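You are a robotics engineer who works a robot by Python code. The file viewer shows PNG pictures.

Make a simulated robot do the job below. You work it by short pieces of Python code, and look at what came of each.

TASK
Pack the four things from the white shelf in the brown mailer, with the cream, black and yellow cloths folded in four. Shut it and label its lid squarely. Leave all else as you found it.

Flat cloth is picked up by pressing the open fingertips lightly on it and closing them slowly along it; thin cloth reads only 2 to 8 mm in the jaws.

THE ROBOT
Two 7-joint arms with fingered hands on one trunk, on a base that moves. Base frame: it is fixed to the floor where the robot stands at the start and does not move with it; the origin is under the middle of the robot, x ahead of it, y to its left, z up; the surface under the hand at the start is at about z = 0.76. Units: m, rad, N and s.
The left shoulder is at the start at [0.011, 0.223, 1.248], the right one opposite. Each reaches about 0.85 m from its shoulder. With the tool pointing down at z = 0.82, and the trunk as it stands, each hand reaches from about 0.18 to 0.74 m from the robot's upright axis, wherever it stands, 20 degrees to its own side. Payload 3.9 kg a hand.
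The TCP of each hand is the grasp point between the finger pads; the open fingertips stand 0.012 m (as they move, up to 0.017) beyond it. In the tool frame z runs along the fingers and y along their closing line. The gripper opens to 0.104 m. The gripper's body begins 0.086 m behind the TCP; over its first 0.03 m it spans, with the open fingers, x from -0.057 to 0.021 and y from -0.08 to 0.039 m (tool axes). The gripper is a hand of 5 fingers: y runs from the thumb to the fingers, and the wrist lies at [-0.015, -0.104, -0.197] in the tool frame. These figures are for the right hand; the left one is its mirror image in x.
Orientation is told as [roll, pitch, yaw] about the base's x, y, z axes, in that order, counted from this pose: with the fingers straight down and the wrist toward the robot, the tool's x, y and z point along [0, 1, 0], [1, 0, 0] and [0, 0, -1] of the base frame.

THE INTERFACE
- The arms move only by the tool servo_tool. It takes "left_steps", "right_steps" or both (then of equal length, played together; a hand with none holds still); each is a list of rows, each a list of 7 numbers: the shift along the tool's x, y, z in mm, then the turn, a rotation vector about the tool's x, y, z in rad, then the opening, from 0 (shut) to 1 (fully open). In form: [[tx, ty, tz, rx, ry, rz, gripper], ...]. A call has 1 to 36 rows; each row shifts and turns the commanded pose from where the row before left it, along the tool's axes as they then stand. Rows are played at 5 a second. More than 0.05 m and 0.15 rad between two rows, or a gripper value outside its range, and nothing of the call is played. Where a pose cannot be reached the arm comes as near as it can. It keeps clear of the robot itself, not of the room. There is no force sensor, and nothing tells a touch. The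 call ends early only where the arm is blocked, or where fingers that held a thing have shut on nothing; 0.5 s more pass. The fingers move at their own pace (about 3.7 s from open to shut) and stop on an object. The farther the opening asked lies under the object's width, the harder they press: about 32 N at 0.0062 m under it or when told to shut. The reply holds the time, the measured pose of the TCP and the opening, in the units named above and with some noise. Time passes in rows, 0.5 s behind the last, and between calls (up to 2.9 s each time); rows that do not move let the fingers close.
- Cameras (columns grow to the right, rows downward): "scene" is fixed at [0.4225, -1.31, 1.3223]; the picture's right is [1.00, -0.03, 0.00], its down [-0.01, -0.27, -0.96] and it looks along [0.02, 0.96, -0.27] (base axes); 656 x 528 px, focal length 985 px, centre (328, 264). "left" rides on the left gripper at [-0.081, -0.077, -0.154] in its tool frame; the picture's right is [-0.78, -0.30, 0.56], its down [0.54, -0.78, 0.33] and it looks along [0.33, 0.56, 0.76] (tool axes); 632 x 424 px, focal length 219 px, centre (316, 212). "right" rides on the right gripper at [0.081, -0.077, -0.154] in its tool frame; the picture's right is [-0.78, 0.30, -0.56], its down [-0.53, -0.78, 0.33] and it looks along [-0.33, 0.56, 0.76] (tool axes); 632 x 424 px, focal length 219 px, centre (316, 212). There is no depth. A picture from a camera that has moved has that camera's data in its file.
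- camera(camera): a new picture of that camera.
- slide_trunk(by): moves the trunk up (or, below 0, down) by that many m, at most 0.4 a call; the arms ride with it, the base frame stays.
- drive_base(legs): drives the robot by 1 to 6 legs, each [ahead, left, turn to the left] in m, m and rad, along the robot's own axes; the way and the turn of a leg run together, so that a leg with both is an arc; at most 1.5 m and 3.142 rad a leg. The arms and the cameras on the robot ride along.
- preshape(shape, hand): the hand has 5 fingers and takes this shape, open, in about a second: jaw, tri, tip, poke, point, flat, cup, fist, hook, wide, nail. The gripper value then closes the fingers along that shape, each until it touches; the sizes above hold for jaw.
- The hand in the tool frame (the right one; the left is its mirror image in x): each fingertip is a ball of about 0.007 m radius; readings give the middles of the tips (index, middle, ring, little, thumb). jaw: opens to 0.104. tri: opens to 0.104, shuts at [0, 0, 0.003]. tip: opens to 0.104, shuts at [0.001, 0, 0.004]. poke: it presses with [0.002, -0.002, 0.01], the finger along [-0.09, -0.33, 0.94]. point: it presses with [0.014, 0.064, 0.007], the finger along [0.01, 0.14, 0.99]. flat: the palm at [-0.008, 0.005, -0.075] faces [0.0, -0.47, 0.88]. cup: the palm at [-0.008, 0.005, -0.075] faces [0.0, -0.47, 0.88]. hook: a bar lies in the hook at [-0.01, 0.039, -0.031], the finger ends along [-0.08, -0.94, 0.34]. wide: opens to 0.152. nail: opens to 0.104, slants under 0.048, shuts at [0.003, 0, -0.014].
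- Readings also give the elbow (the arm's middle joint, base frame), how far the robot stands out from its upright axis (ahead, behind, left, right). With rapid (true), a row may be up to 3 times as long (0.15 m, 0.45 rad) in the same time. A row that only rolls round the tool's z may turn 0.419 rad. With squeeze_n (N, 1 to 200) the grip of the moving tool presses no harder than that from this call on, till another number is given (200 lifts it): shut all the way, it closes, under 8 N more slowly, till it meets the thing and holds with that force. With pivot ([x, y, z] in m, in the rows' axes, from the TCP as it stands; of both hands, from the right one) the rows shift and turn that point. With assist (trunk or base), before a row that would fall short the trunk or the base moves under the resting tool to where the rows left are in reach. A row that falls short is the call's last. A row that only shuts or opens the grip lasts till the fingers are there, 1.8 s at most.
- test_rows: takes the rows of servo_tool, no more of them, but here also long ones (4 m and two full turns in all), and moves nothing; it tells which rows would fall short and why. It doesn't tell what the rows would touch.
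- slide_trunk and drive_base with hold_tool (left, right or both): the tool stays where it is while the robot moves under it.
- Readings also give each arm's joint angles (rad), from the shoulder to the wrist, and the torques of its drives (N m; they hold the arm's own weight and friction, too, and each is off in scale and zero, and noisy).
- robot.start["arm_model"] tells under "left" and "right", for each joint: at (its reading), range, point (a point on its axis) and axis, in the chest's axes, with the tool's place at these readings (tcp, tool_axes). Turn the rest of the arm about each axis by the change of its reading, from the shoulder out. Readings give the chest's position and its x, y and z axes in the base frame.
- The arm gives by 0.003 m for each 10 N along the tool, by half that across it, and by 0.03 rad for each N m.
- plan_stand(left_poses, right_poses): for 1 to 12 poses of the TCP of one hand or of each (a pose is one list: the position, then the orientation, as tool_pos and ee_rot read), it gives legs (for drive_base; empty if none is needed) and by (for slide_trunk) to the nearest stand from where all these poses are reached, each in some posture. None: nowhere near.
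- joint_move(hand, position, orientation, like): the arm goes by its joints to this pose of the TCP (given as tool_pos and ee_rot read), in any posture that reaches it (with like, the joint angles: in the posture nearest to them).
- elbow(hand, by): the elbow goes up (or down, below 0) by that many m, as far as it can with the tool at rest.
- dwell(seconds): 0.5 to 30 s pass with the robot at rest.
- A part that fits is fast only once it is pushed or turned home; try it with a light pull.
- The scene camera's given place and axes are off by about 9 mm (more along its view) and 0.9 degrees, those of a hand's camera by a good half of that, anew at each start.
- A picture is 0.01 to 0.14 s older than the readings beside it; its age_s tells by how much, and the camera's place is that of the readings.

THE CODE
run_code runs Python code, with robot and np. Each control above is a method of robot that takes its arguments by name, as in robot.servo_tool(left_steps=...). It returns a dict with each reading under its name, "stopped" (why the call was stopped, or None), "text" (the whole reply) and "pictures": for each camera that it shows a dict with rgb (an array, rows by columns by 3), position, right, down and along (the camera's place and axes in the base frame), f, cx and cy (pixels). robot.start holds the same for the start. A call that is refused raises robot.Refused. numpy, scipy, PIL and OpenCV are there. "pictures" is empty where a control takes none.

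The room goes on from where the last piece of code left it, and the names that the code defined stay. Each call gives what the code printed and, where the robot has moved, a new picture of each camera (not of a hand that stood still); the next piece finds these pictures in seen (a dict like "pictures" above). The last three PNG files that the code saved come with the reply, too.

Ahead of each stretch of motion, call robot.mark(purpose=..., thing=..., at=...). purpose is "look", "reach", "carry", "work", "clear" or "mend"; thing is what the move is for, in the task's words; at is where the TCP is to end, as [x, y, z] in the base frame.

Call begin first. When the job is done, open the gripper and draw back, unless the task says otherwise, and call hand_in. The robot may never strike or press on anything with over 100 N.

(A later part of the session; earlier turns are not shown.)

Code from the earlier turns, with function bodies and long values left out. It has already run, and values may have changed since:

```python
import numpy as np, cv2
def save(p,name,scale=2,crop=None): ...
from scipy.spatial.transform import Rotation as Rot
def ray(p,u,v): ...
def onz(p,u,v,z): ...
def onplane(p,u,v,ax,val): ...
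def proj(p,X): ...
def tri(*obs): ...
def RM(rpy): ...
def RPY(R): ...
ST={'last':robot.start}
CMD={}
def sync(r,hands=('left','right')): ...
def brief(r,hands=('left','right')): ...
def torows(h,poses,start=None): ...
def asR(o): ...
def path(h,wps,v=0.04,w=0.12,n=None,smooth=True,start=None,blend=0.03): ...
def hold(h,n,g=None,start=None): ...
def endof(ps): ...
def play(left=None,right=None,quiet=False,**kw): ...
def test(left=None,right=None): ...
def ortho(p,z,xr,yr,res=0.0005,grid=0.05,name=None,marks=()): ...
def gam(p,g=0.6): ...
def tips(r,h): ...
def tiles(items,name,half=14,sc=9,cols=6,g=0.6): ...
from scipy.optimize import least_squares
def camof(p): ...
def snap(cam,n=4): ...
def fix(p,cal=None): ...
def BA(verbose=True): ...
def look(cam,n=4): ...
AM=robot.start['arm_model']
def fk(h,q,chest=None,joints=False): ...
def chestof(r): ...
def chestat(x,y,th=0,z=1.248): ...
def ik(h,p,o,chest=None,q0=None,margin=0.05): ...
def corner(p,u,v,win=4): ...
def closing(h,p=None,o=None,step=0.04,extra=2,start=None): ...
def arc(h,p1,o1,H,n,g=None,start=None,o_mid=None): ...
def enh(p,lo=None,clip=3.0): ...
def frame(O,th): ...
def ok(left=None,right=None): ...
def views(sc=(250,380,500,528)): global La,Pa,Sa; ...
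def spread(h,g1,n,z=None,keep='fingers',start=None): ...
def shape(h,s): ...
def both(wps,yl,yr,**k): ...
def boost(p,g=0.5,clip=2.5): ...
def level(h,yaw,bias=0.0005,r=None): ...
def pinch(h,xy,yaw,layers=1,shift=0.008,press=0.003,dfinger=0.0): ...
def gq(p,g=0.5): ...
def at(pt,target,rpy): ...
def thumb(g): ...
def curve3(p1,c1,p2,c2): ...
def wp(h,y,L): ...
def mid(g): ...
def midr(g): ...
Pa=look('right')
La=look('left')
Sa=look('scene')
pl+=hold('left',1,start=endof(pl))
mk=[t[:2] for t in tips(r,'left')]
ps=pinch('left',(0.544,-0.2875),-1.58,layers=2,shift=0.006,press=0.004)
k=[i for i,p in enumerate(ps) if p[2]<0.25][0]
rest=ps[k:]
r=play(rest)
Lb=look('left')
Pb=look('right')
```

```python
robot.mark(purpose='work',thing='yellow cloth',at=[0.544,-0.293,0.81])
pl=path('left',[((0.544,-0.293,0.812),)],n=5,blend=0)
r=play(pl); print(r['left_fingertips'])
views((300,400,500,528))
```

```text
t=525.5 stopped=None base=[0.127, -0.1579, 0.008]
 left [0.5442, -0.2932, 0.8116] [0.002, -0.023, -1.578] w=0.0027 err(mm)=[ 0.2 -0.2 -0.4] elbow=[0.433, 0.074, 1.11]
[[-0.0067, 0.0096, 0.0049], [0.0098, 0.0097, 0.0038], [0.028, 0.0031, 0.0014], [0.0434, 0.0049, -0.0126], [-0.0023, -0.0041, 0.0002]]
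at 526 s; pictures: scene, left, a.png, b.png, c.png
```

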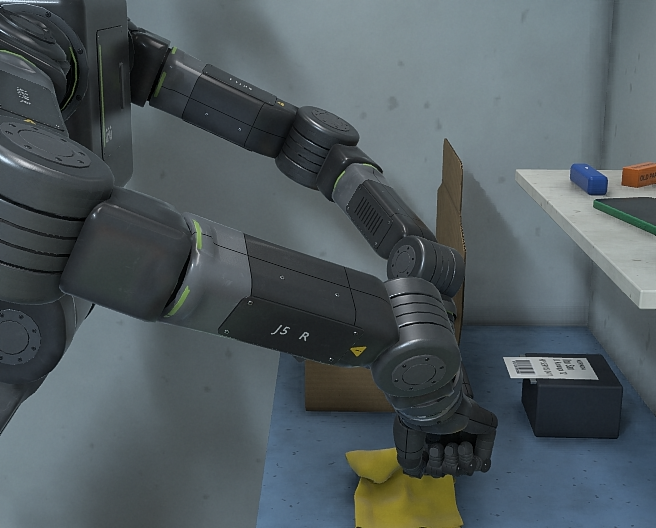

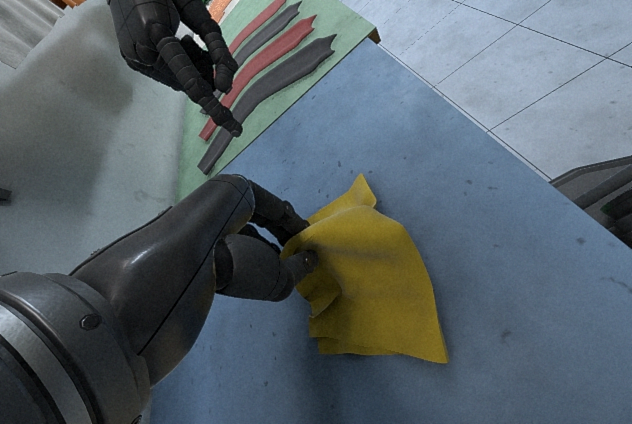

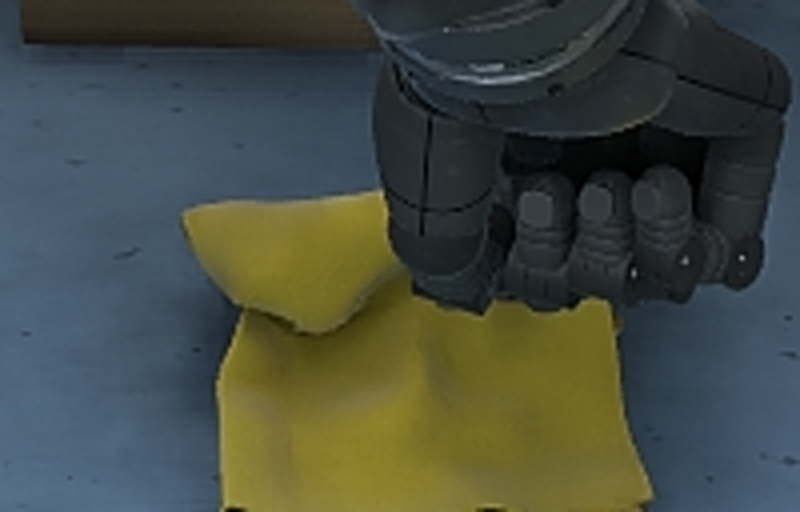

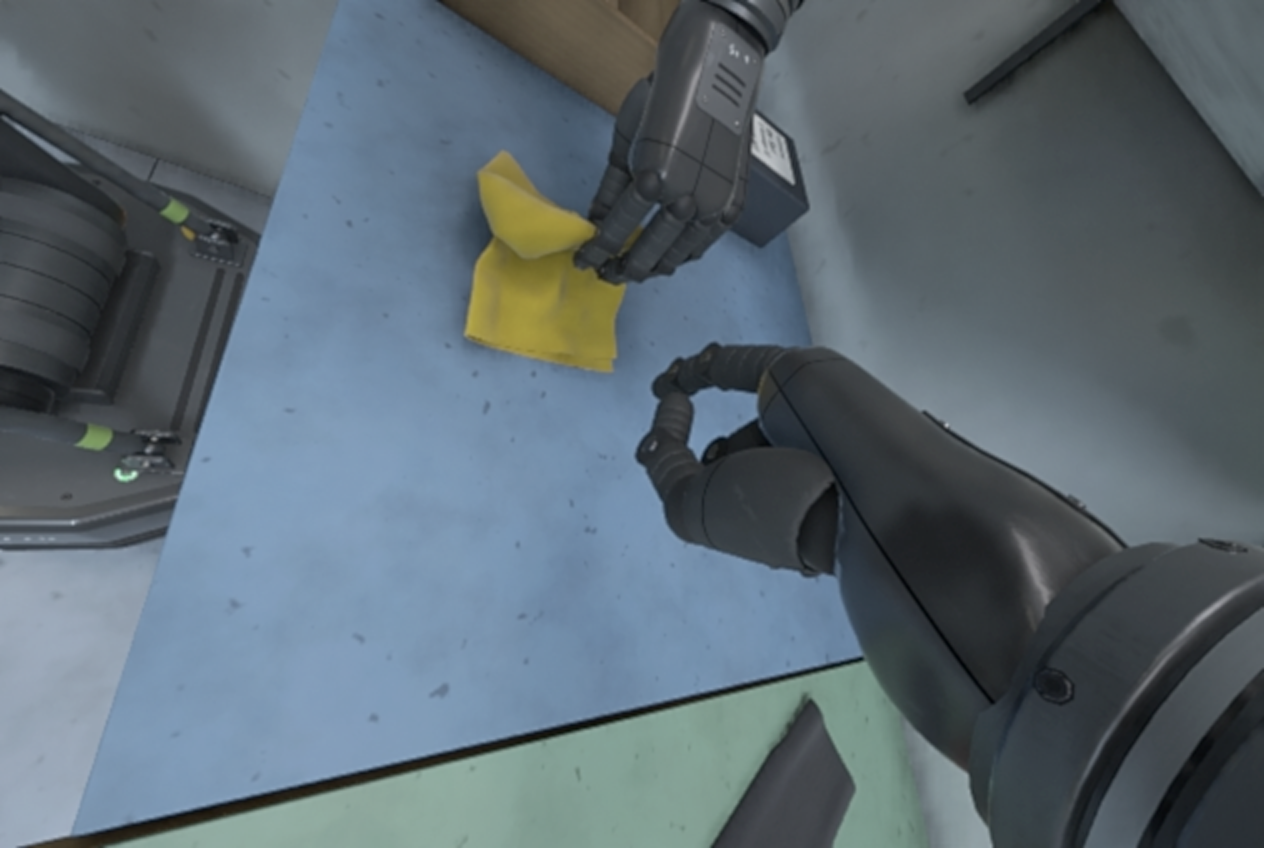

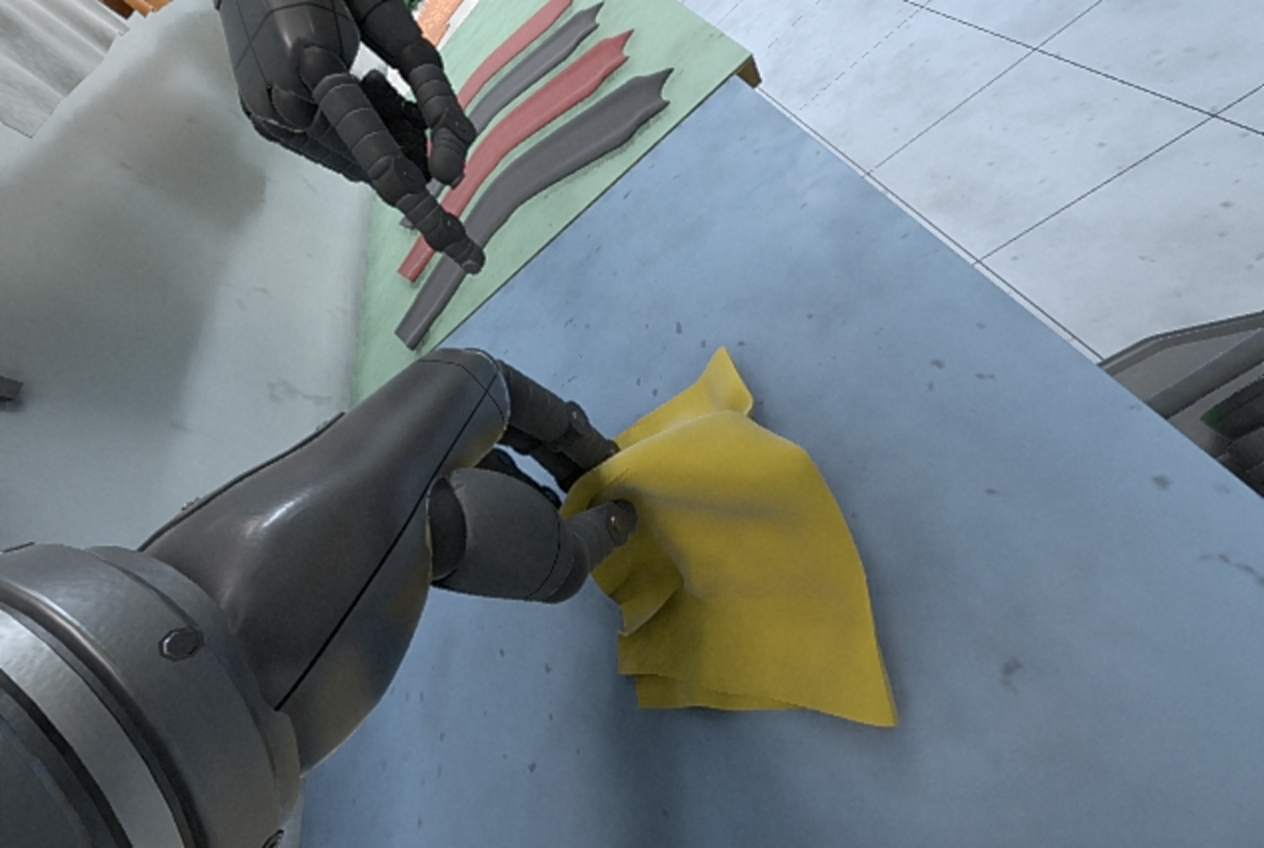

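```python
robot.mark(purpose='work',thing='yellow cloth',at=[0.544,-0.27,0.93])
pl=path('left',[((0.544,-0.293,0.885),),((0.544,-0.26,0.935),(0,0,-1.58))],v=0.016,blend=0.02)
if ok(pl):
    r=play(pl); print(r['left_fingertips'],r['left_joint angles'])
    views((300,300,520,528))
```

```text
t=527.9 stopped=None base=[0.127, -0.1579, 0.008]
 left [0.5444, -0.2601, 0.9349] [-0.005, 0.002, -1.576] w=0.0027 err(mm)=[ 0.4 -0.1 -0.1] elbow=[0.451, 0.124, 1.184]
[[-0.0067, 0.0096, 0.0049], [0.0098, 0.0097, 0.0038], [0.028, 0.0031, 0.0014], [0.0434, 0.0049, -0.0126], [-0.0023, -0.0041, 0.0002]] [1.384, 0.232, -1.67, 1.484, 1.655, -0.81, -0.429]
at 529 s; pictures: scene, left, a.png, b.png, c.png
```

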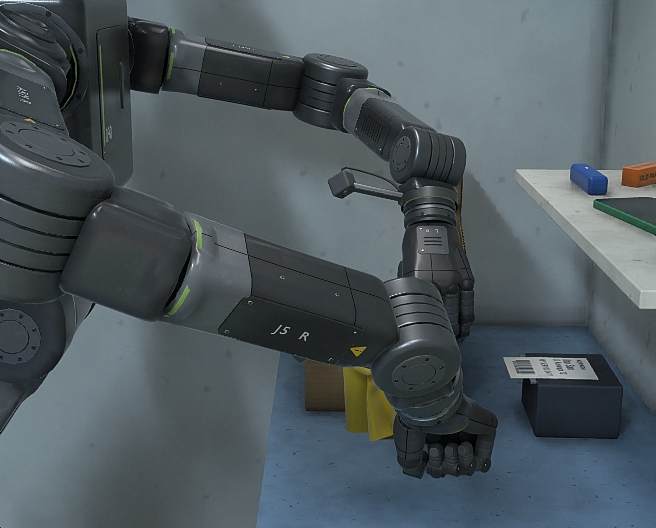

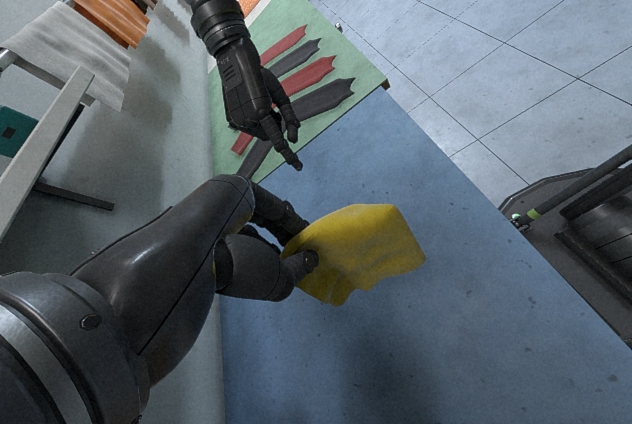

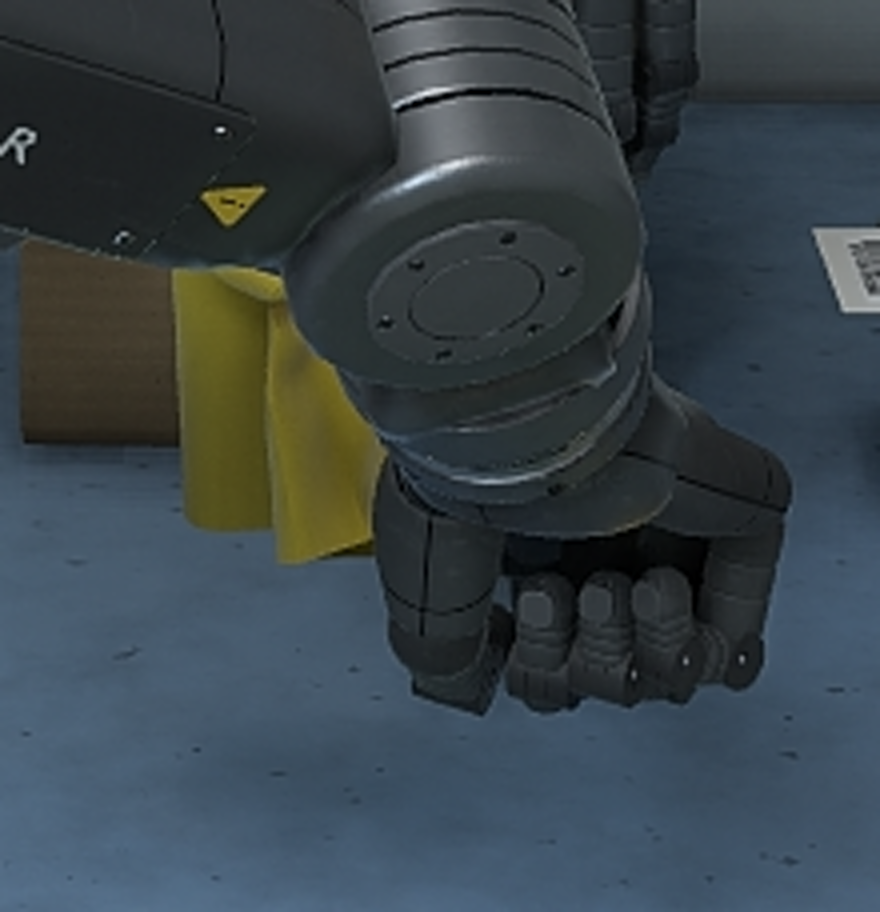

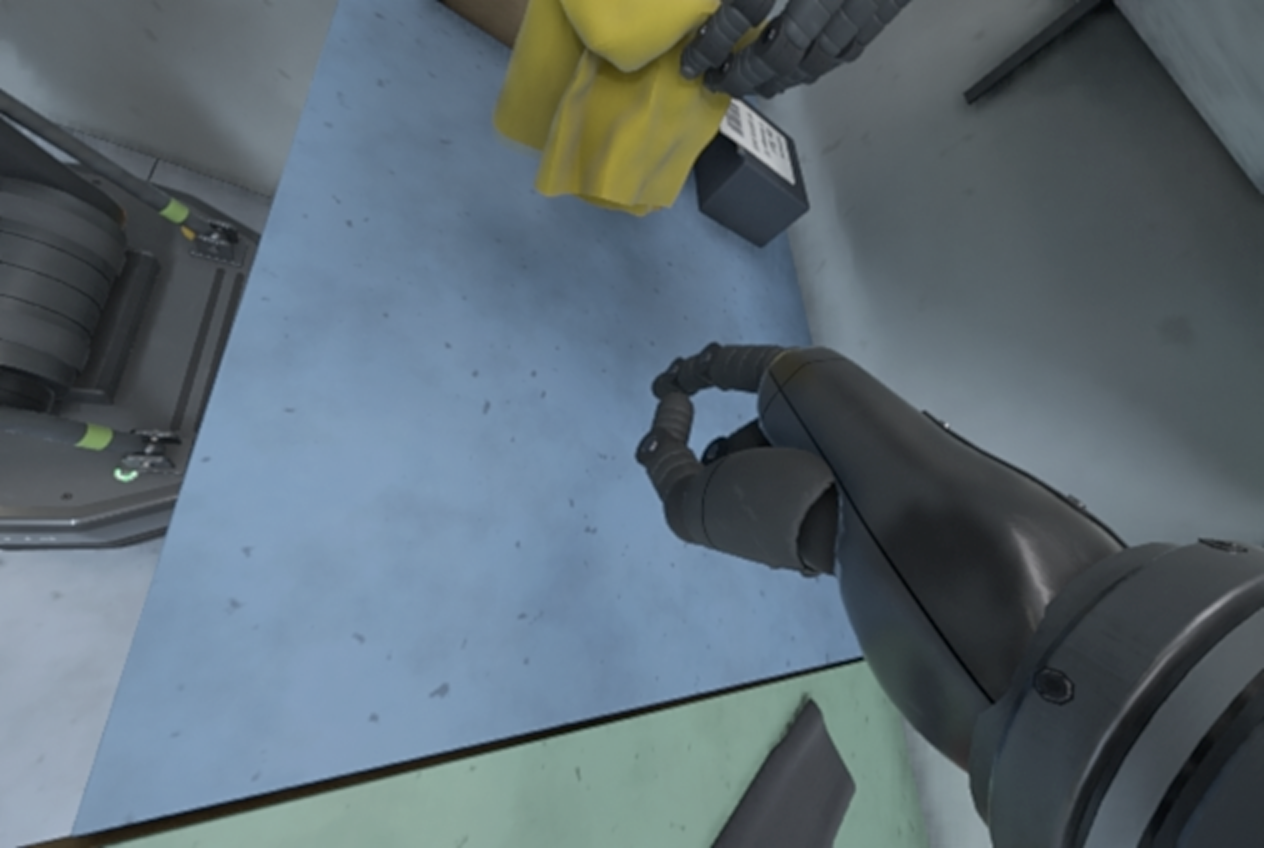

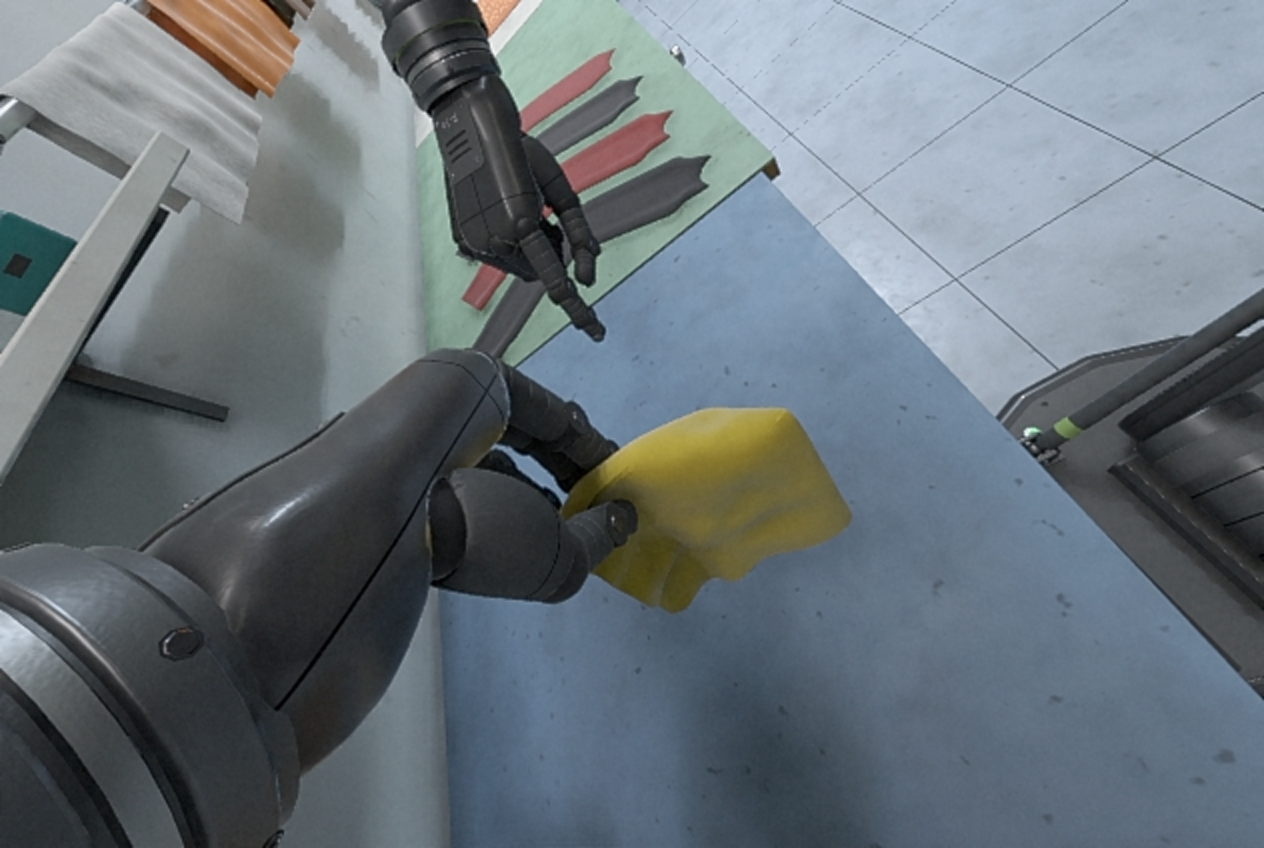

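```python
def ony(p,u,v,y):
    o,d=ray(p,u,v); return o+d*(y-o[1])/d[1]
print(ony(Sa,370.5,441,-0.275),ony(Sa,347,432,-0.25),ony(Sa,344,370,-0.25))
print(tri((Sa,370.5,441),(Pa,270,96)), tri((Sa,347,432),(Pa,249,66)))
wps=[((0.545,-0.10,0.945),(0,0,-1.58)),((0.545,-0.005,0.91),(0,-0.1,-1.58)),((0.545,0.05,0.85),(0,-0.3,-1.58)),((0.545,0.085,0.815),(0,-0.42,-1.58)),((0.545,0.104,0.80),(0,-0.45,-1.58))]
q=ST['last']['left_joint angles']
for p,R,g in path('left',wps):
    q,e,a,el=ik('left',p,R,q0=q); print(np.round(p,3),e,a,np.round(el,3),np.round(q,2))
print(AM['left']['range'])
```

```text
[ 0.4922 -0.275   0.828 ] [ 0.4664 -0.25    0.8276] [ 0.4621 -0.25    0.9049]
(array([ 0.4905, -0.3053,  0.8429]), [array([ 0.4, -0.3]), array([-0.5,  0.1])]) (array([ 0.4668, -0.2635,  0.8347]), [array([ 0.9, -0.6]), array([-1.1,  0.2])])
[ 0.544 -0.242  0.936] 0.0 0.0 [0.449 0.139 1.185] [ 1.38  0.29 -1.67  1.53  1.66 -0.81 -0.45]
[ 0.544 -0.209  0.938] 0.0 0.0 [0.441 0.169 1.187] [ 1.38  0.38 -1.66  1.59  1.68 -0.82 -0.49]
[ 0.545 -0.17   0.941] 0.0 0.0 [0.428 0.202 1.189] [ 1.38  0.49 -1.65  1.65  1.71 -0.83 -0.55]
[ 0.545 -0.131  0.943] 0.0 0.0 [0.411 0.233 1.191] [ 1.38  0.6  -1.64  1.7   1.75 -0.86 -0.63]
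[ 0.545 -0.092  0.94 ] 0.0 0.0 [0.392 0.26  1.19 ] [ 1.35  0.7  -1.62  1.72  1.8  -0.87 -0.73]
[ 0.545 -0.055  0.928] 0.0 0.0 [0.369 0.285 1.181] [ 1.3   0.8  -1.59  1.71  1.87 -0.87 -0.89]
[ 0.545 -0.019  0.914] 0.0 0.0 [0.346 0.304 1.172] [ 1.23  0.88 -1.55  1.68  1.96 -0.88 -1.06]
[0.545 0.012 0.891] 0.0 0.0 [0.325 0.315 1.156] [ 1.12  0.93 -1.49  1.6   2.09 -0.9  -1.29]
[0.545 0.039 0.862] 0.0 0.0 [0.309 0.318 1.136] [ 0.99  0.94 -1.41  1.46  2.25 -0.95 -1.54]
[0.545 0.066 0.834] 0.0 0.0 [0.301 0.313 1.114] [ 0.87  0.92 -1.33  1.28  2.39 -1.05 -1.78]
[0.545 0.09  0.811] 0.0 0.0 [0.3   0.303 1.096] [ 0.81  0.87 -1.28  1.09  2.48 -1.18 -1.94]
[0.545 0.104 0.8  ] 0.0 0.0 [0.303 0.297 1.089] [ 0.79  0.84 -1.27  0.99  2.5  -1.25 -2.01]
[[-1.15192, 2.96706], [-0.40143, 2.56563], [-2.56563, 2.56563], [0.03491, 2.51327], [-2.86234, 2.86234], [-2.00713, 2.00713], [-3.00197, 3.00197]]
at 529 s; pictures: none, as the robot has not moved
```

```python
def ikz(h,p,o,ez,q0=None,chest=None,margin=0.05):
    Q=asR(o); rg=np.array(AM[h]['range']); q0=np.array(q0 if q0 is not None else ST['last'][h+'_joint angles'])
    q0=np.clip(q0,rg[:,0]+margin+1e-3,rg[:,1]-margin-1e-3)
    def f(q):
        P,R,J=fk(h,q,chest,True); return np.r_[(P-p)*10,Rot.from_matrix(R.T@Q).as_rotvec()*2,(J[3][2]-ez)*3,(q-q0)*0.005]
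    s=least_squares(f,q0,bounds=(rg[:,0]+margin,rg[:,1]-margin),max_nfev=100)
    P,R,J=fk(h,s.x,chest,True)
    return s.x,round(float(np.linalg.norm(P-p)*1000),1),round(float(Rot.from_matrix(R.T@Q).magnitude()),3),J[3]
wps=[((0.545,-0.10,0.945),(0,0,-1.58)),((0.545,-0.005,0.91),(0,-0.1,-1.58)),((0.545,0.05,0.85),(0,-0.3,-1.58)),((0.545,0.083,0.815),(0,-0.42,-1.58)),((0.545,0.10,0.80),(0,-0.44,-1.58))]
for ez in [1.12,1.08,1.04]:
    q,e,a,el=ikz('left',CMD['left']['p'],CMD['left']['R'],ez); print('---',ez,e,a,np.round(el,3),np.round(q,2))
    for p,R,g in path('left',wps)[1::2]:
        q,e,a,el=ik('left',p,R,q0=q); print(np.round(p,3),e,a,np.round(el,3),np.round(q,2))
```

```text
--- 1.12 0.0 0.0 [0.433 0.119 1.12 ] [ 1.16  0.22 -1.36  1.49  1.42 -1.04 -0.44]
[ 0.544 -0.209  0.938] 0.0 0.0 [0.422 0.164 1.121] [ 1.14  0.37 -1.34  1.59  1.46 -1.06 -0.49]
[ 0.545 -0.131  0.943] 0.0 0.0 [0.394 0.226 1.128] [ 1.12  0.57 -1.29  1.7   1.55 -1.09 -0.61]
[ 0.545 -0.056  0.929] 0.0 0.0 [0.353 0.277 1.126] [ 1.04  0.76 -1.22  1.71  1.68 -1.07 -0.83]
[0.545 0.011 0.892] 0.0 0.0 [0.309 0.307 1.113] [ 0.87  0.89 -1.12  1.6   1.88 -1.05 -1.19]
[0.545 0.064 0.835] 0.0 0.0 [0.283 0.303 1.079] [ 0.67  0.86 -0.98  1.29  2.14 -1.16 -1.65]
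[0.545 0.1   0.8  ] 0.0 0.0 [0.286 0.287 1.061] [ 0.64  0.79 -0.92  1.01  2.24 -1.32 -1.9 ]
--- 1.08 0.0 0.0 [0.415 0.105 1.08 ] [ 1.01  0.18 -1.15  1.49  1.27 -1.2  -0.49]
[ 0.544 -0.209  0.938] 0.0 0.0 [0.404 0.149 1.079] [ 0.99  0.31 -1.12  1.59  1.32 -1.23 -0.52]
[ 0.545 -0.131  0.943] 0.0 0.0 [0.38  0.21  1.085] [ 0.95  0.51 -1.05  1.7   1.42 -1.25 -0.62]
[ 0.545 -0.056  0.929] 0.0 0.0 [0.34  0.261 1.085] [ 0.86  0.69 -0.97  1.71  1.55 -1.23 -0.82]
[0.545 0.011 0.892] 0.0 0.0 [0.296 0.292 1.076] [ 0.7   0.81 -0.86  1.6   1.74 -1.19 -1.15]
[0.545 0.064 0.835] 0.0 0.0 [0.271 0.287 1.05 ] [ 0.55  0.79 -0.72  1.29  1.97 -1.27 -1.59]
[0.545 0.1   0.8  ] 0.0 0.0 [0.277 0.273 1.039] [ 0.54  0.73 -0.68  1.01  2.05 -1.4  -1.84]
--- 1.04 0.0 0.0 [0.39  0.077 1.04 ] [ 0.85  0.09 -0.92  1.49  1.09 -1.38 -0.56]
[ 0.544 -0.209  0.938] 0.0 0.0 [0.381 0.118 1.036] [ 0.82  0.21 -0.87  1.59  1.15 -1.42 -0.59]
[ 0.545 -0.131  0.943] 0.0 0.0 [0.361 0.176 1.037] [ 0.78  0.39 -0.78  1.7   1.25 -1.46 -0.67]
[ 0.545 -0.056  0.929] 0.0 0.0 [0.325 0.227 1.036] [ 0.68  0.56 -0.67  1.71  1.38 -1.44 -0.85]
[0.545 0.011 0.892] 0.0 0.0 [0.283 0.258 1.03 ] [ 0.54  0.66 -0.54  1.6   1.54 -1.4  -1.14]
[0.545 0.064 0.835] 0.0 0.0 [0.261 0.256 1.014] [ 0.43  0.65 -0.41  1.29  1.73 -1.44 -1.54]
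[0.545 0.1   0.8  ] 0.0 0.0 [0.27  0.247 1.012] [ 0.46  0.61 -0.38  1.01  1.8  -1.53 -1.79]
at 529 s; pictures: none, as the robot has not moved
```

```python
robot.mark(purpose='carry',thing='yellow cloth',at=[0.545,0.10,0.80])
r=robot.elbow(hand='left',by=-0.155); ST['last']=r; print(r['left_elbow'],r['stopped'],r['left_tool_pos'],r['left_gripper_width'])
pl=path('left',[((0.545,-0.10,0.94),(0,0,-1.58)),((0.545,-0.02,0.915),(0,-0.08,-1.58))],v=0.03)
if ok(pl):
    r=play(pl); print(r['stands out'],r['left_joint angles'])
    views((280,250,520,450))
```

```text
[0.384, 0.072, 1.033] None [0.5443, -0.2604, 0.934] 0.0027
t=533.3 stopped=None base=[0.127, -0.1579, 0.008]
 left [0.5453, -0.0203, 0.9146] [0.0, -0.077, -1.581] w=0.0027 err(mm)=[ 0.3 -0.3 -0.4] elbow=[0.304, 0.243, 1.029]
[0.49, 0.33, 0.48, 0.6] [0.609, 0.599, -0.583, 1.679, 1.426, -1.459, -0.965]
at 534 s; pictures: scene, left, a.png, b.png, c.png
```

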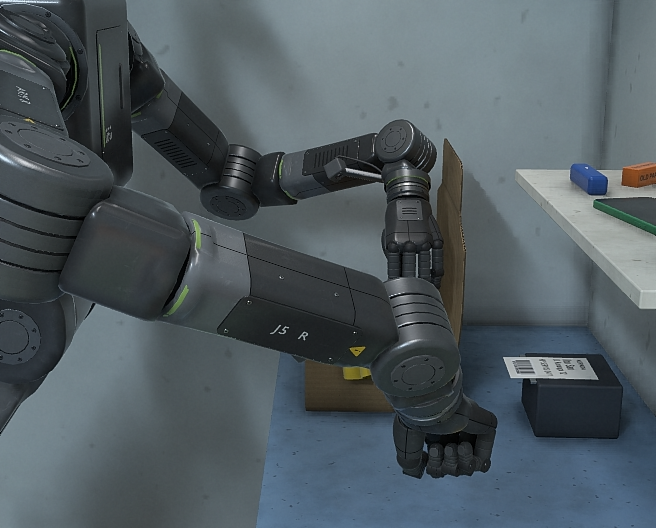

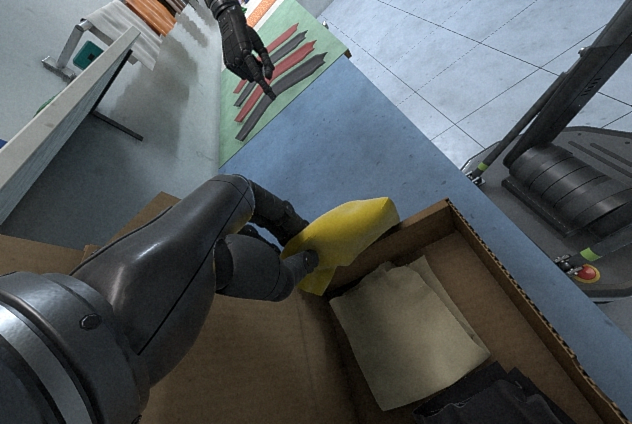

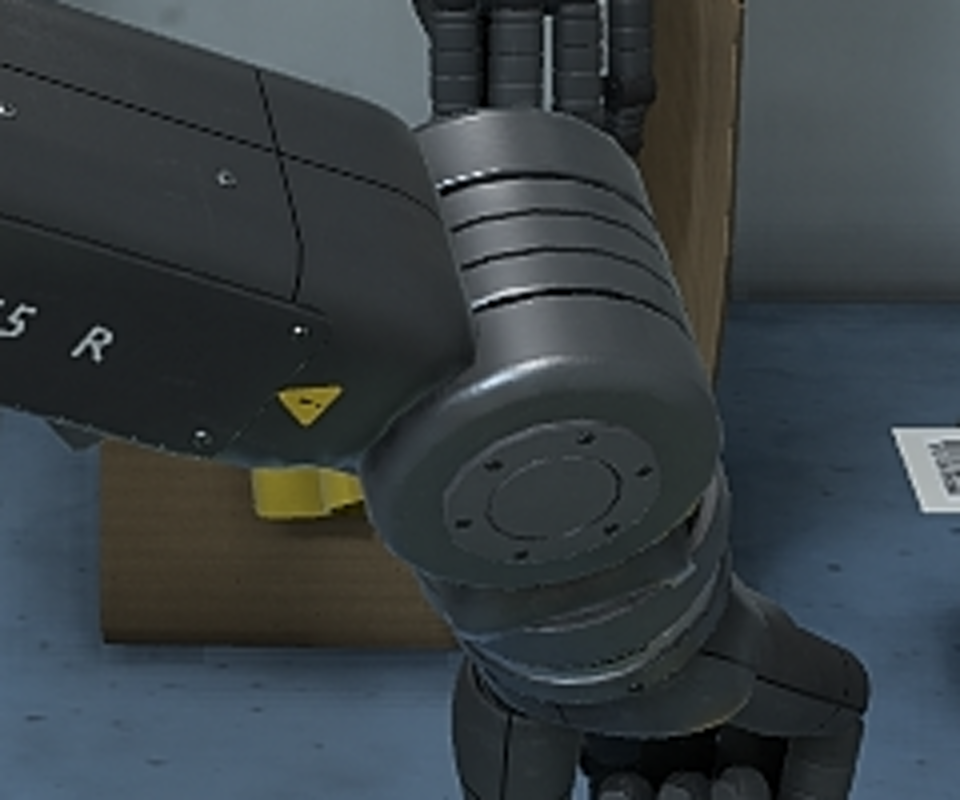

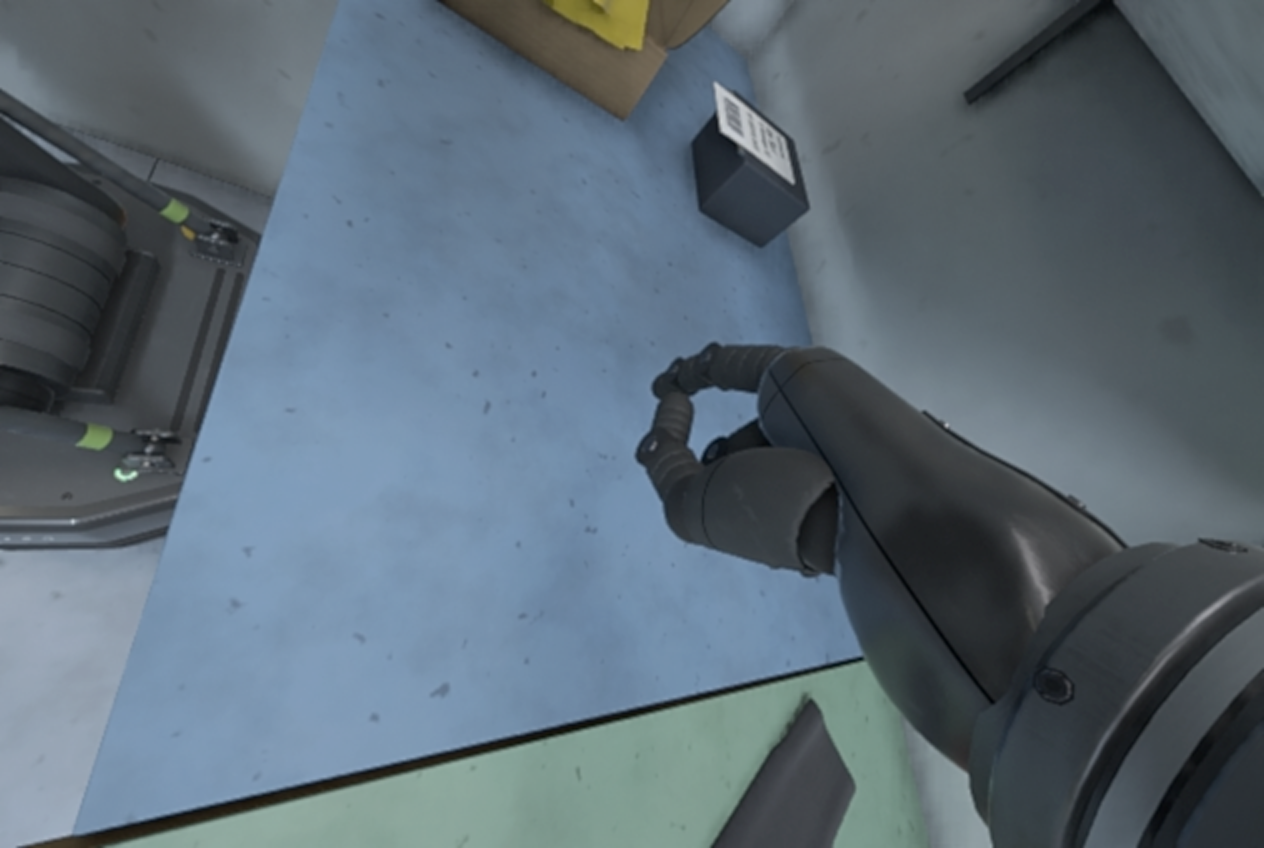

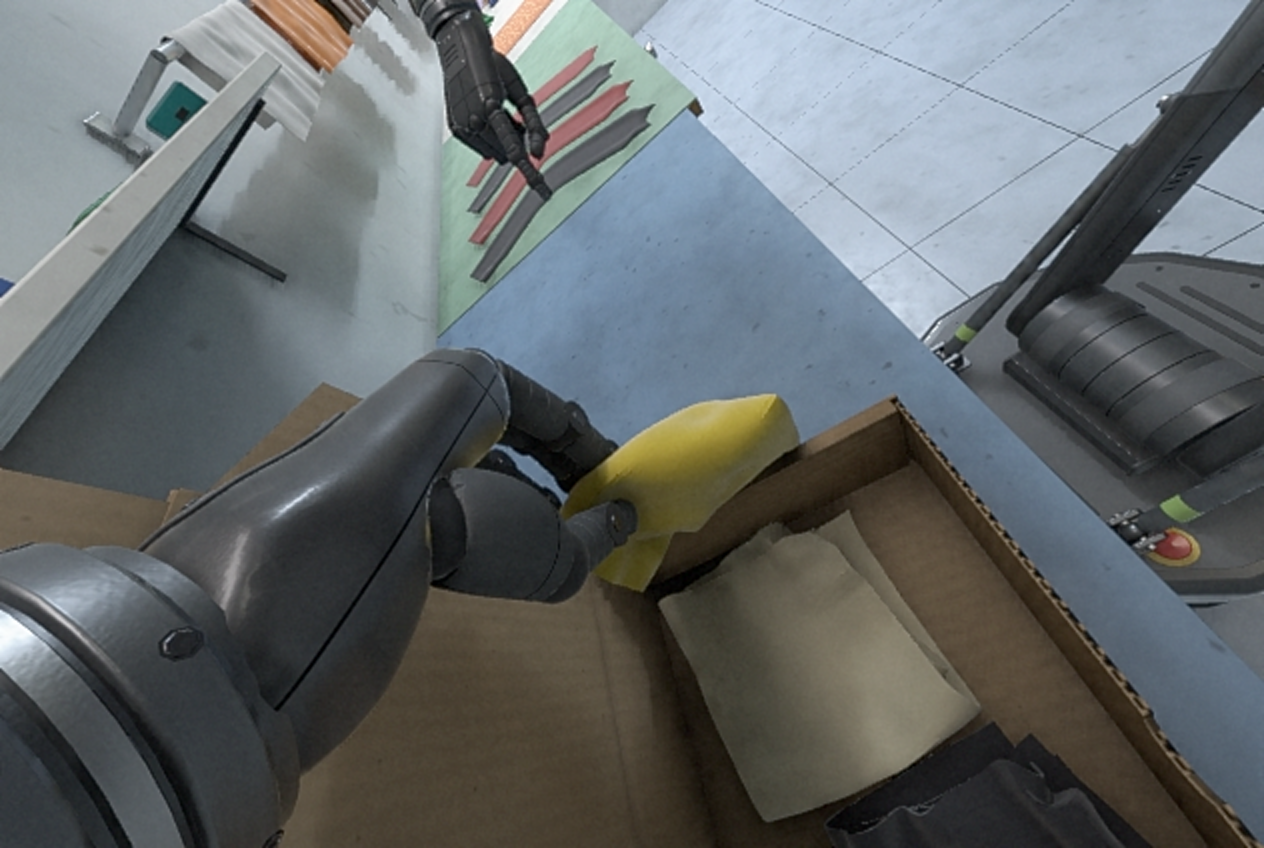

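```python
pl=path('left',[((0.545,0.012,0.89),(0,-0.16,-1.58)),((0.545,0.05,0.842),(0,-0.3,-1.58)),((0.545,0.080,0.812),(0,-0.42,-1.58)),((0.545,0.10,0.80),(0,-0.45,-1.58))],v=0.016,w=0.06,blend=0.015)
q=ST['last']['left_joint angles']
for p,R,g in pl[1::3]:
    q,e,a,el=ik('left',p,R,q0=q); print(np.round(p,3),e,a,np.round(el,3))
if ok(pl):
    r=play(pl); print(r['stands out'],r['left_joint angles'])
    views((280,250,520,450))
```

```text
[ 0.545 -0.004  0.902] 0.0 0.0 [0.292 0.249 1.026]
[0.545 0.029 0.869] 0.0 0.0 [0.27  0.256 1.017]
[0.545 0.06  0.832] 0.0 0.0 [0.261 0.252 1.009]
[0.545 0.094 0.804] 0.0 0.0 [0.268 0.246 1.008]
t=536.5 stopped=None base=[0.127, -0.1579, 0.008]
 left [0.5446, 0.1003, 0.7995] [0.0, -0.447, -1.581] w=0.0027 err(mm)=[-0.4  0.3 -0.5] elbow=[0.269, 0.248, 1.01]
[0.48, 0.33, 0.49, 0.6] [0.457, 0.609, -0.368, 1.009, 1.796, -1.541, -1.787]
at 536 s; pictures: scene, left, a.png, b.png, c.png
```

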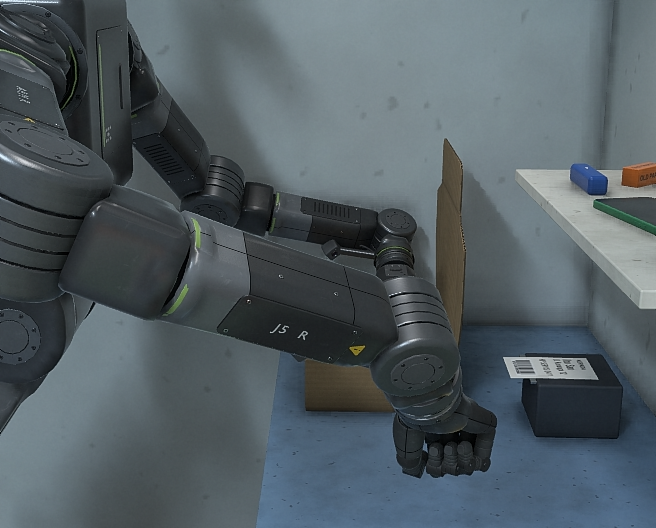

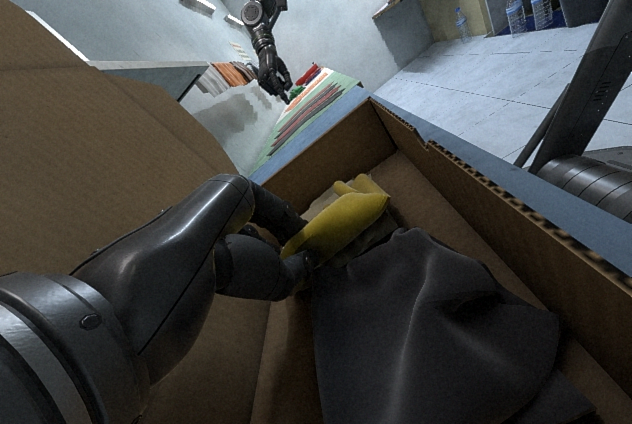

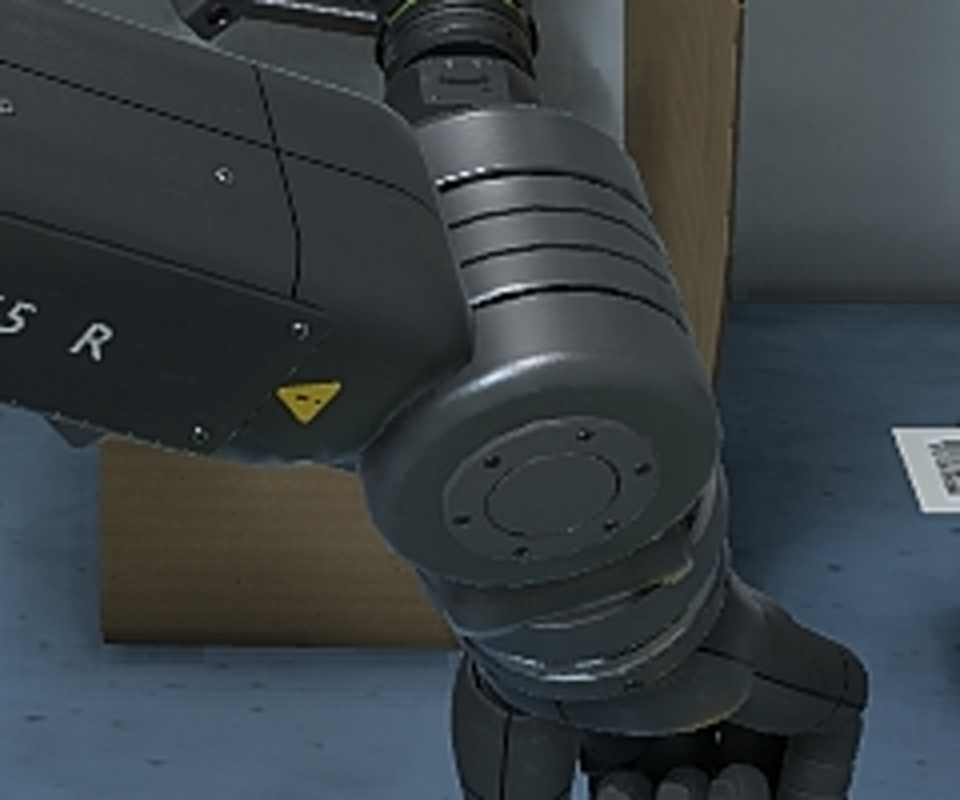

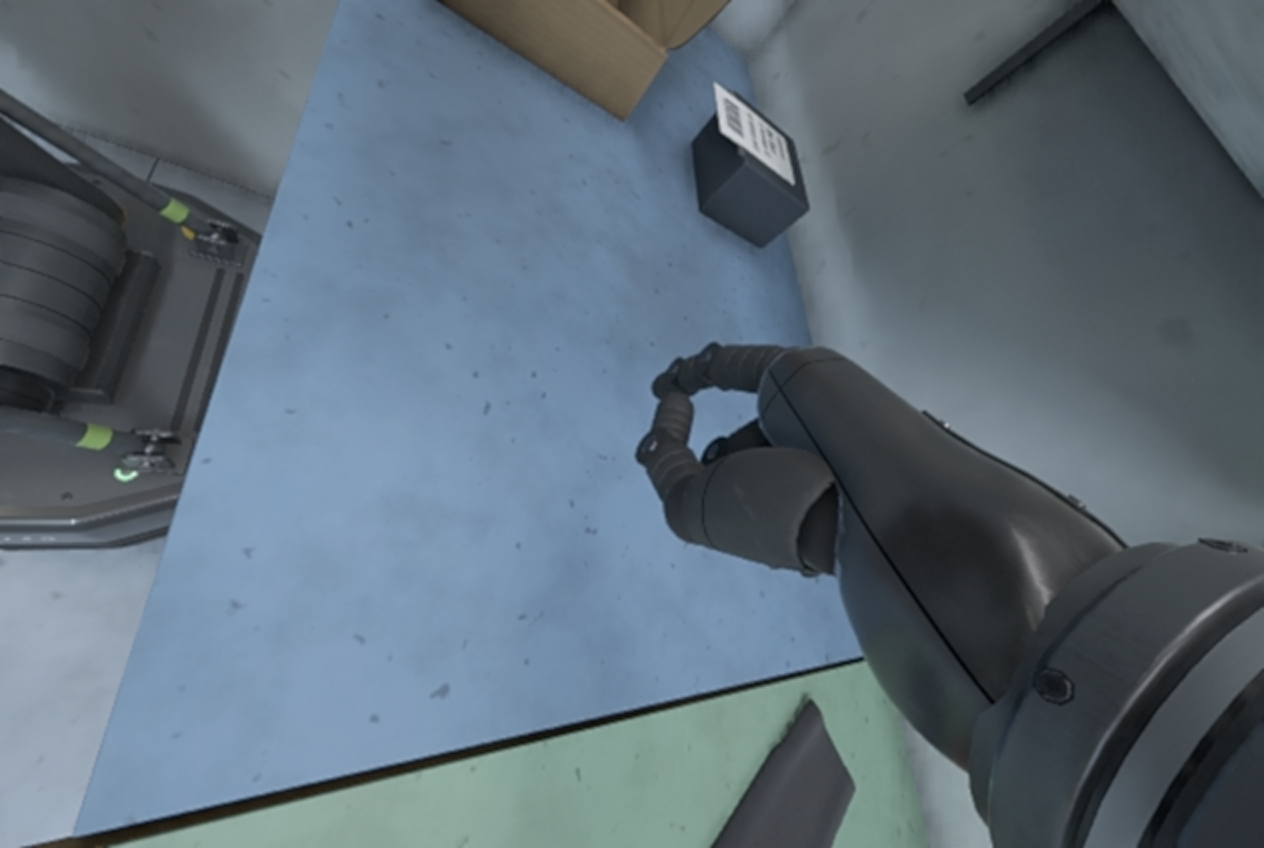

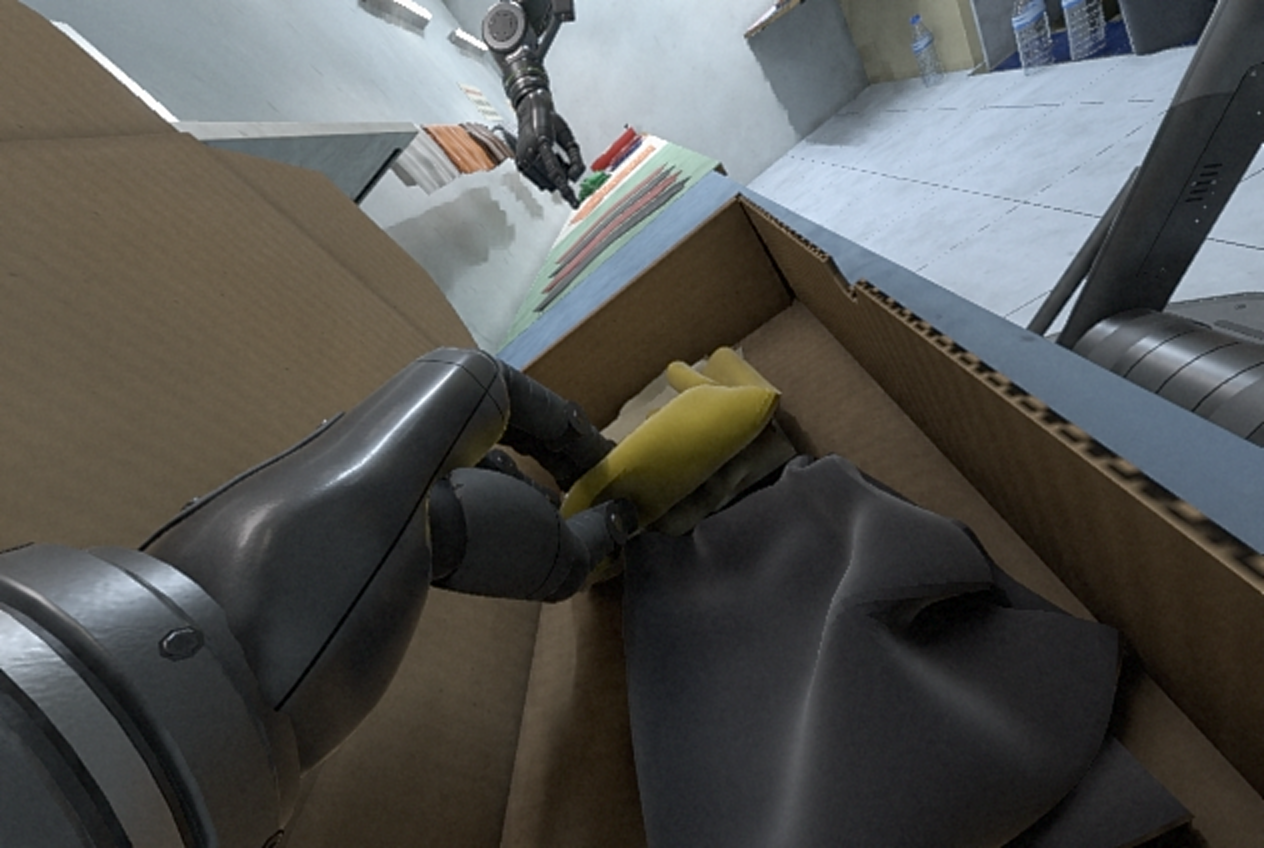

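```python
robot.mark(purpose='clear',thing='yellow cloth',at=[0.53,0.02,0.95])
pl=path('left',[((0.545,0.108,0.804),(0,-0.41,-1.58),0.2),((0.545,0.121,0.812),(0,-0.30,-1.58),0.45)],n=9,blend=0)
pl+=path('left',[((0.543,0.126,0.86),(0,-0.18,-1.58),0.45),((0.535,0.08,0.92),(0,-0.05,-1.55),0.45),((0.53,0.02,0.95),(0,0,-1.5),0.45)],v=0.025,start=endof(pl))
q=ST['last']['left_joint angles']
for p,R,g in pl[1::2]:
    q,e,a,el=ik('left',p,R,q0=q); print(np.round(p,3),e,a,np.round(el,3),np.round(p+R@[0.015,-0.104,-0.197],3))
```

```text
[0.545 0.105 0.803] 0.0 0.0 [0.269 0.251 1.012] [0.562 0.281 0.939]
[0.545 0.111 0.806] 0.0 0.0 [0.267 0.256 1.015] [0.562 0.281 0.949]
[0.545 0.116 0.809] 0.0 0.0 [0.265 0.261 1.018] [0.562 0.28  0.959]
[0.545 0.12  0.811] 0.0 0.0 [0.263 0.265 1.021] [0.561 0.279 0.967]
[0.545 0.122 0.822] 0.0 0.0 [0.261 0.271 1.025] [0.561 0.275 0.983]
[0.542 0.119 0.861] 0.0 0.0 [0.257 0.286 1.038] [0.558 0.256 1.037]
[0.538 0.097 0.897] 0.0 0.0 [0.26  0.292 1.046] [0.552 0.22  1.083]
[0.534 0.065 0.926] 0.0 0.0 [0.272 0.287 1.048] [0.545 0.177 1.119]
[0.531 0.029 0.946] 0.0 0.0 [0.287 0.275 1.046] [0.539 0.135 1.142]
at 536 s; pictures: none, as the robot has not moved
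```

```python
pl=path('left',[((0.545,0.108,0.804),(0,-0.41,-1.58),0.2),((0.545,0.121,0.812),(0,-0.30,-1.58),0.45)],n=9,blend=0)
pl+=path('left',[((0.545,0.124,0.85),(0,-0.24,-1.58),0.45),((0.545,0.07,0.90),(0,-0.15,-1.55),0.45),((0.54,0.0,0.95),(0,0,-1.5),0.45)],v=0.025,start=endof(pl))
for ez in [1.0,0.995,0.99]:
    q,e,a,el=ikz('left',CMD['left']['p'],CMD['left']['R'],ez); print('---',ez,e,a,np.round(el,3),np.round(q,2))
    for p,R,g in pl[1::2]:
        q,e,a,el=ik('left',p,R,q0=q); print(np.round(p,3),e,a,np.round(el,3),np.round(q,2))
```

```text
--- 1.0 0.0 0.0 [0.27  0.234 1.   ] [ 0.44  0.55 -0.25  1.    1.69 -1.6  -1.78]
[0.545 0.105 0.803] 0.0 0.0 [0.268 0.238 1.002] [ 0.44  0.57 -0.25  1.03  1.68 -1.6  -1.76]
[0.545 0.111 0.806] 0.0 0.0 [0.266 0.242 1.004] [ 0.43  0.58 -0.26  1.06  1.66 -1.59 -1.73]
[0.545 0.116 0.809] 0.0 0.0 [0.264 0.247 1.006] [ 0.43  0.6  -0.26  1.1   1.64 -1.58 -1.7 ]
[0.545 0.12  0.811] 0.0 0.0 [0.262 0.251 1.008] [ 0.43  0.62 -0.27  1.13  1.62 -1.57 -1.68]
[0.545 0.122 0.822] 0.0 0.0 [0.26  0.255 1.011] [ 0.42  0.63 -0.27  1.19  1.61 -1.58 -1.63]
[0.545 0.111 0.859] 0.0 0.0 [0.258 0.265 1.017] [ 0.43  0.67 -0.27  1.36  1.58 -1.58 -1.46]
[0.545 0.079 0.891] 0.0 0.0 [0.263 0.263 1.018] [ 0.44  0.66 -0.3   1.53  1.52 -1.56 -1.26]
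[0.543 0.043 0.919] 0.0 0.0 [0.277 0.254 1.019] [ 0.49  0.63 -0.35  1.67  1.43 -1.57 -1.05]
[0.541 0.008 0.944] 0.0 0.0 [0.298 0.24  1.022] [ 0.57  0.58 -0.42  1.77  1.34 -1.61 -0.86]
--- 0.995 0.0 0.0 [0.27  0.226 0.995] [ 0.43  0.52 -0.18  1.    1.63 -1.64 -1.78]
[0.545 0.105 0.803] 0.0 0.0 [0.268 0.23  0.997] [ 0.43  0.53 -0.18  1.03  1.62 -1.63 -1.76]
[0.545 0.111 0.806] 0.0 0.0 [0.266 0.234 0.999] [ 0.42  0.55 -0.19  1.06  1.6  -1.63 -1.73]
[0.545 0.116 0.809] 0.0 0.0 [0.264 0.238 1.   ] [ 0.42  0.57 -0.2   1.1   1.58 -1.62 -1.7 ]
[0.545 0.12  0.811] 0.0 0.0 [0.263 0.242 1.002] [ 0.42  0.58 -0.2   1.13  1.56 -1.61 -1.67]
[0.545 0.122 0.822] 0.0 0.0 [0.261 0.247 1.004] [ 0.41  0.6  -0.2   1.19  1.55 -1.62 -1.63]
[0.545 0.111 0.859] 0.0 0.0 [0.258 0.254 1.009] [ 0.41  0.63 -0.21  1.36  1.53 -1.62 -1.46]
[0.545 0.079 0.891] 0.0 0.0 [0.263 0.251 1.009] [ 0.43  0.61 -0.23  1.53  1.47 -1.62 -1.27]
[0.543 0.043 0.919] 0.0 0.0 [0.276 0.242 1.009] [ 0.47  0.58 -0.29  1.67  1.39 -1.63 -1.06]
[0.541 0.008 0.944] 0.0 0.0 [0.297 0.227 1.012] [ 0.54  0.53 -0.36  1.77  1.3  -1.67 -0.88]
--- 0.99 0.0 0.0 [0.271 0.217 0.99 ] [ 0.42  0.49 -0.11  1.    1.57 -1.68 -1.78]
[0.545 0.105 0.803] 0.0 0.0 [0.269 0.221 0.991] [ 0.42  0.5  -0.11  1.03  1.56 -1.67 -1.76]
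[0.545 0.111 0.806] 0.0 0.0 [0.267 0.225 0.993] [ 0.42  0.52 -0.12  1.06  1.54 -1.67 -1.73]
[0.545 0.116 0.809] 0.0 0.0 [0.265 0.229 0.994] [ 0.41  0.53 -0.13  1.1   1.52 -1.66 -1.7 ]
[0.545 0.12  0.811] 0.0 0.0 [0.263 0.232 0.996] [ 0.41  0.54 -0.13  1.13  1.5  -1.66 -1.68]
[0.545 0.122 0.822] 0.0 0.0 [0.261 0.236 0.997] [ 0.41  0.56 -0.13  1.19  1.49 -1.66 -1.63]
[0.545 0.111 0.859] 0.0 0.0 [0.259 0.243 1.001] [ 0.4   0.58 -0.14  1.36  1.47 -1.68 -1.47]
[0.545 0.079 0.891] 0.0 0.0 [0.263 0.237 0.999] [ 0.42  0.56 -0.17  1.53  1.42 -1.67 -1.28]
[0.543 0.043 0.919] 0.0 0.0 [0.276 0.227 0.999] [ 0.46  0.53 -0.22  1.67  1.33 -1.69 -1.08]
[0.541 0.008 0.944] 0.0 0.0 [0.296 0.212 1.001] [ 0.52  0.48 -0.3   1.77  1.25 -1.73 -0.9 ]
at 536 s; pictures: none, as the robot has not moved
```

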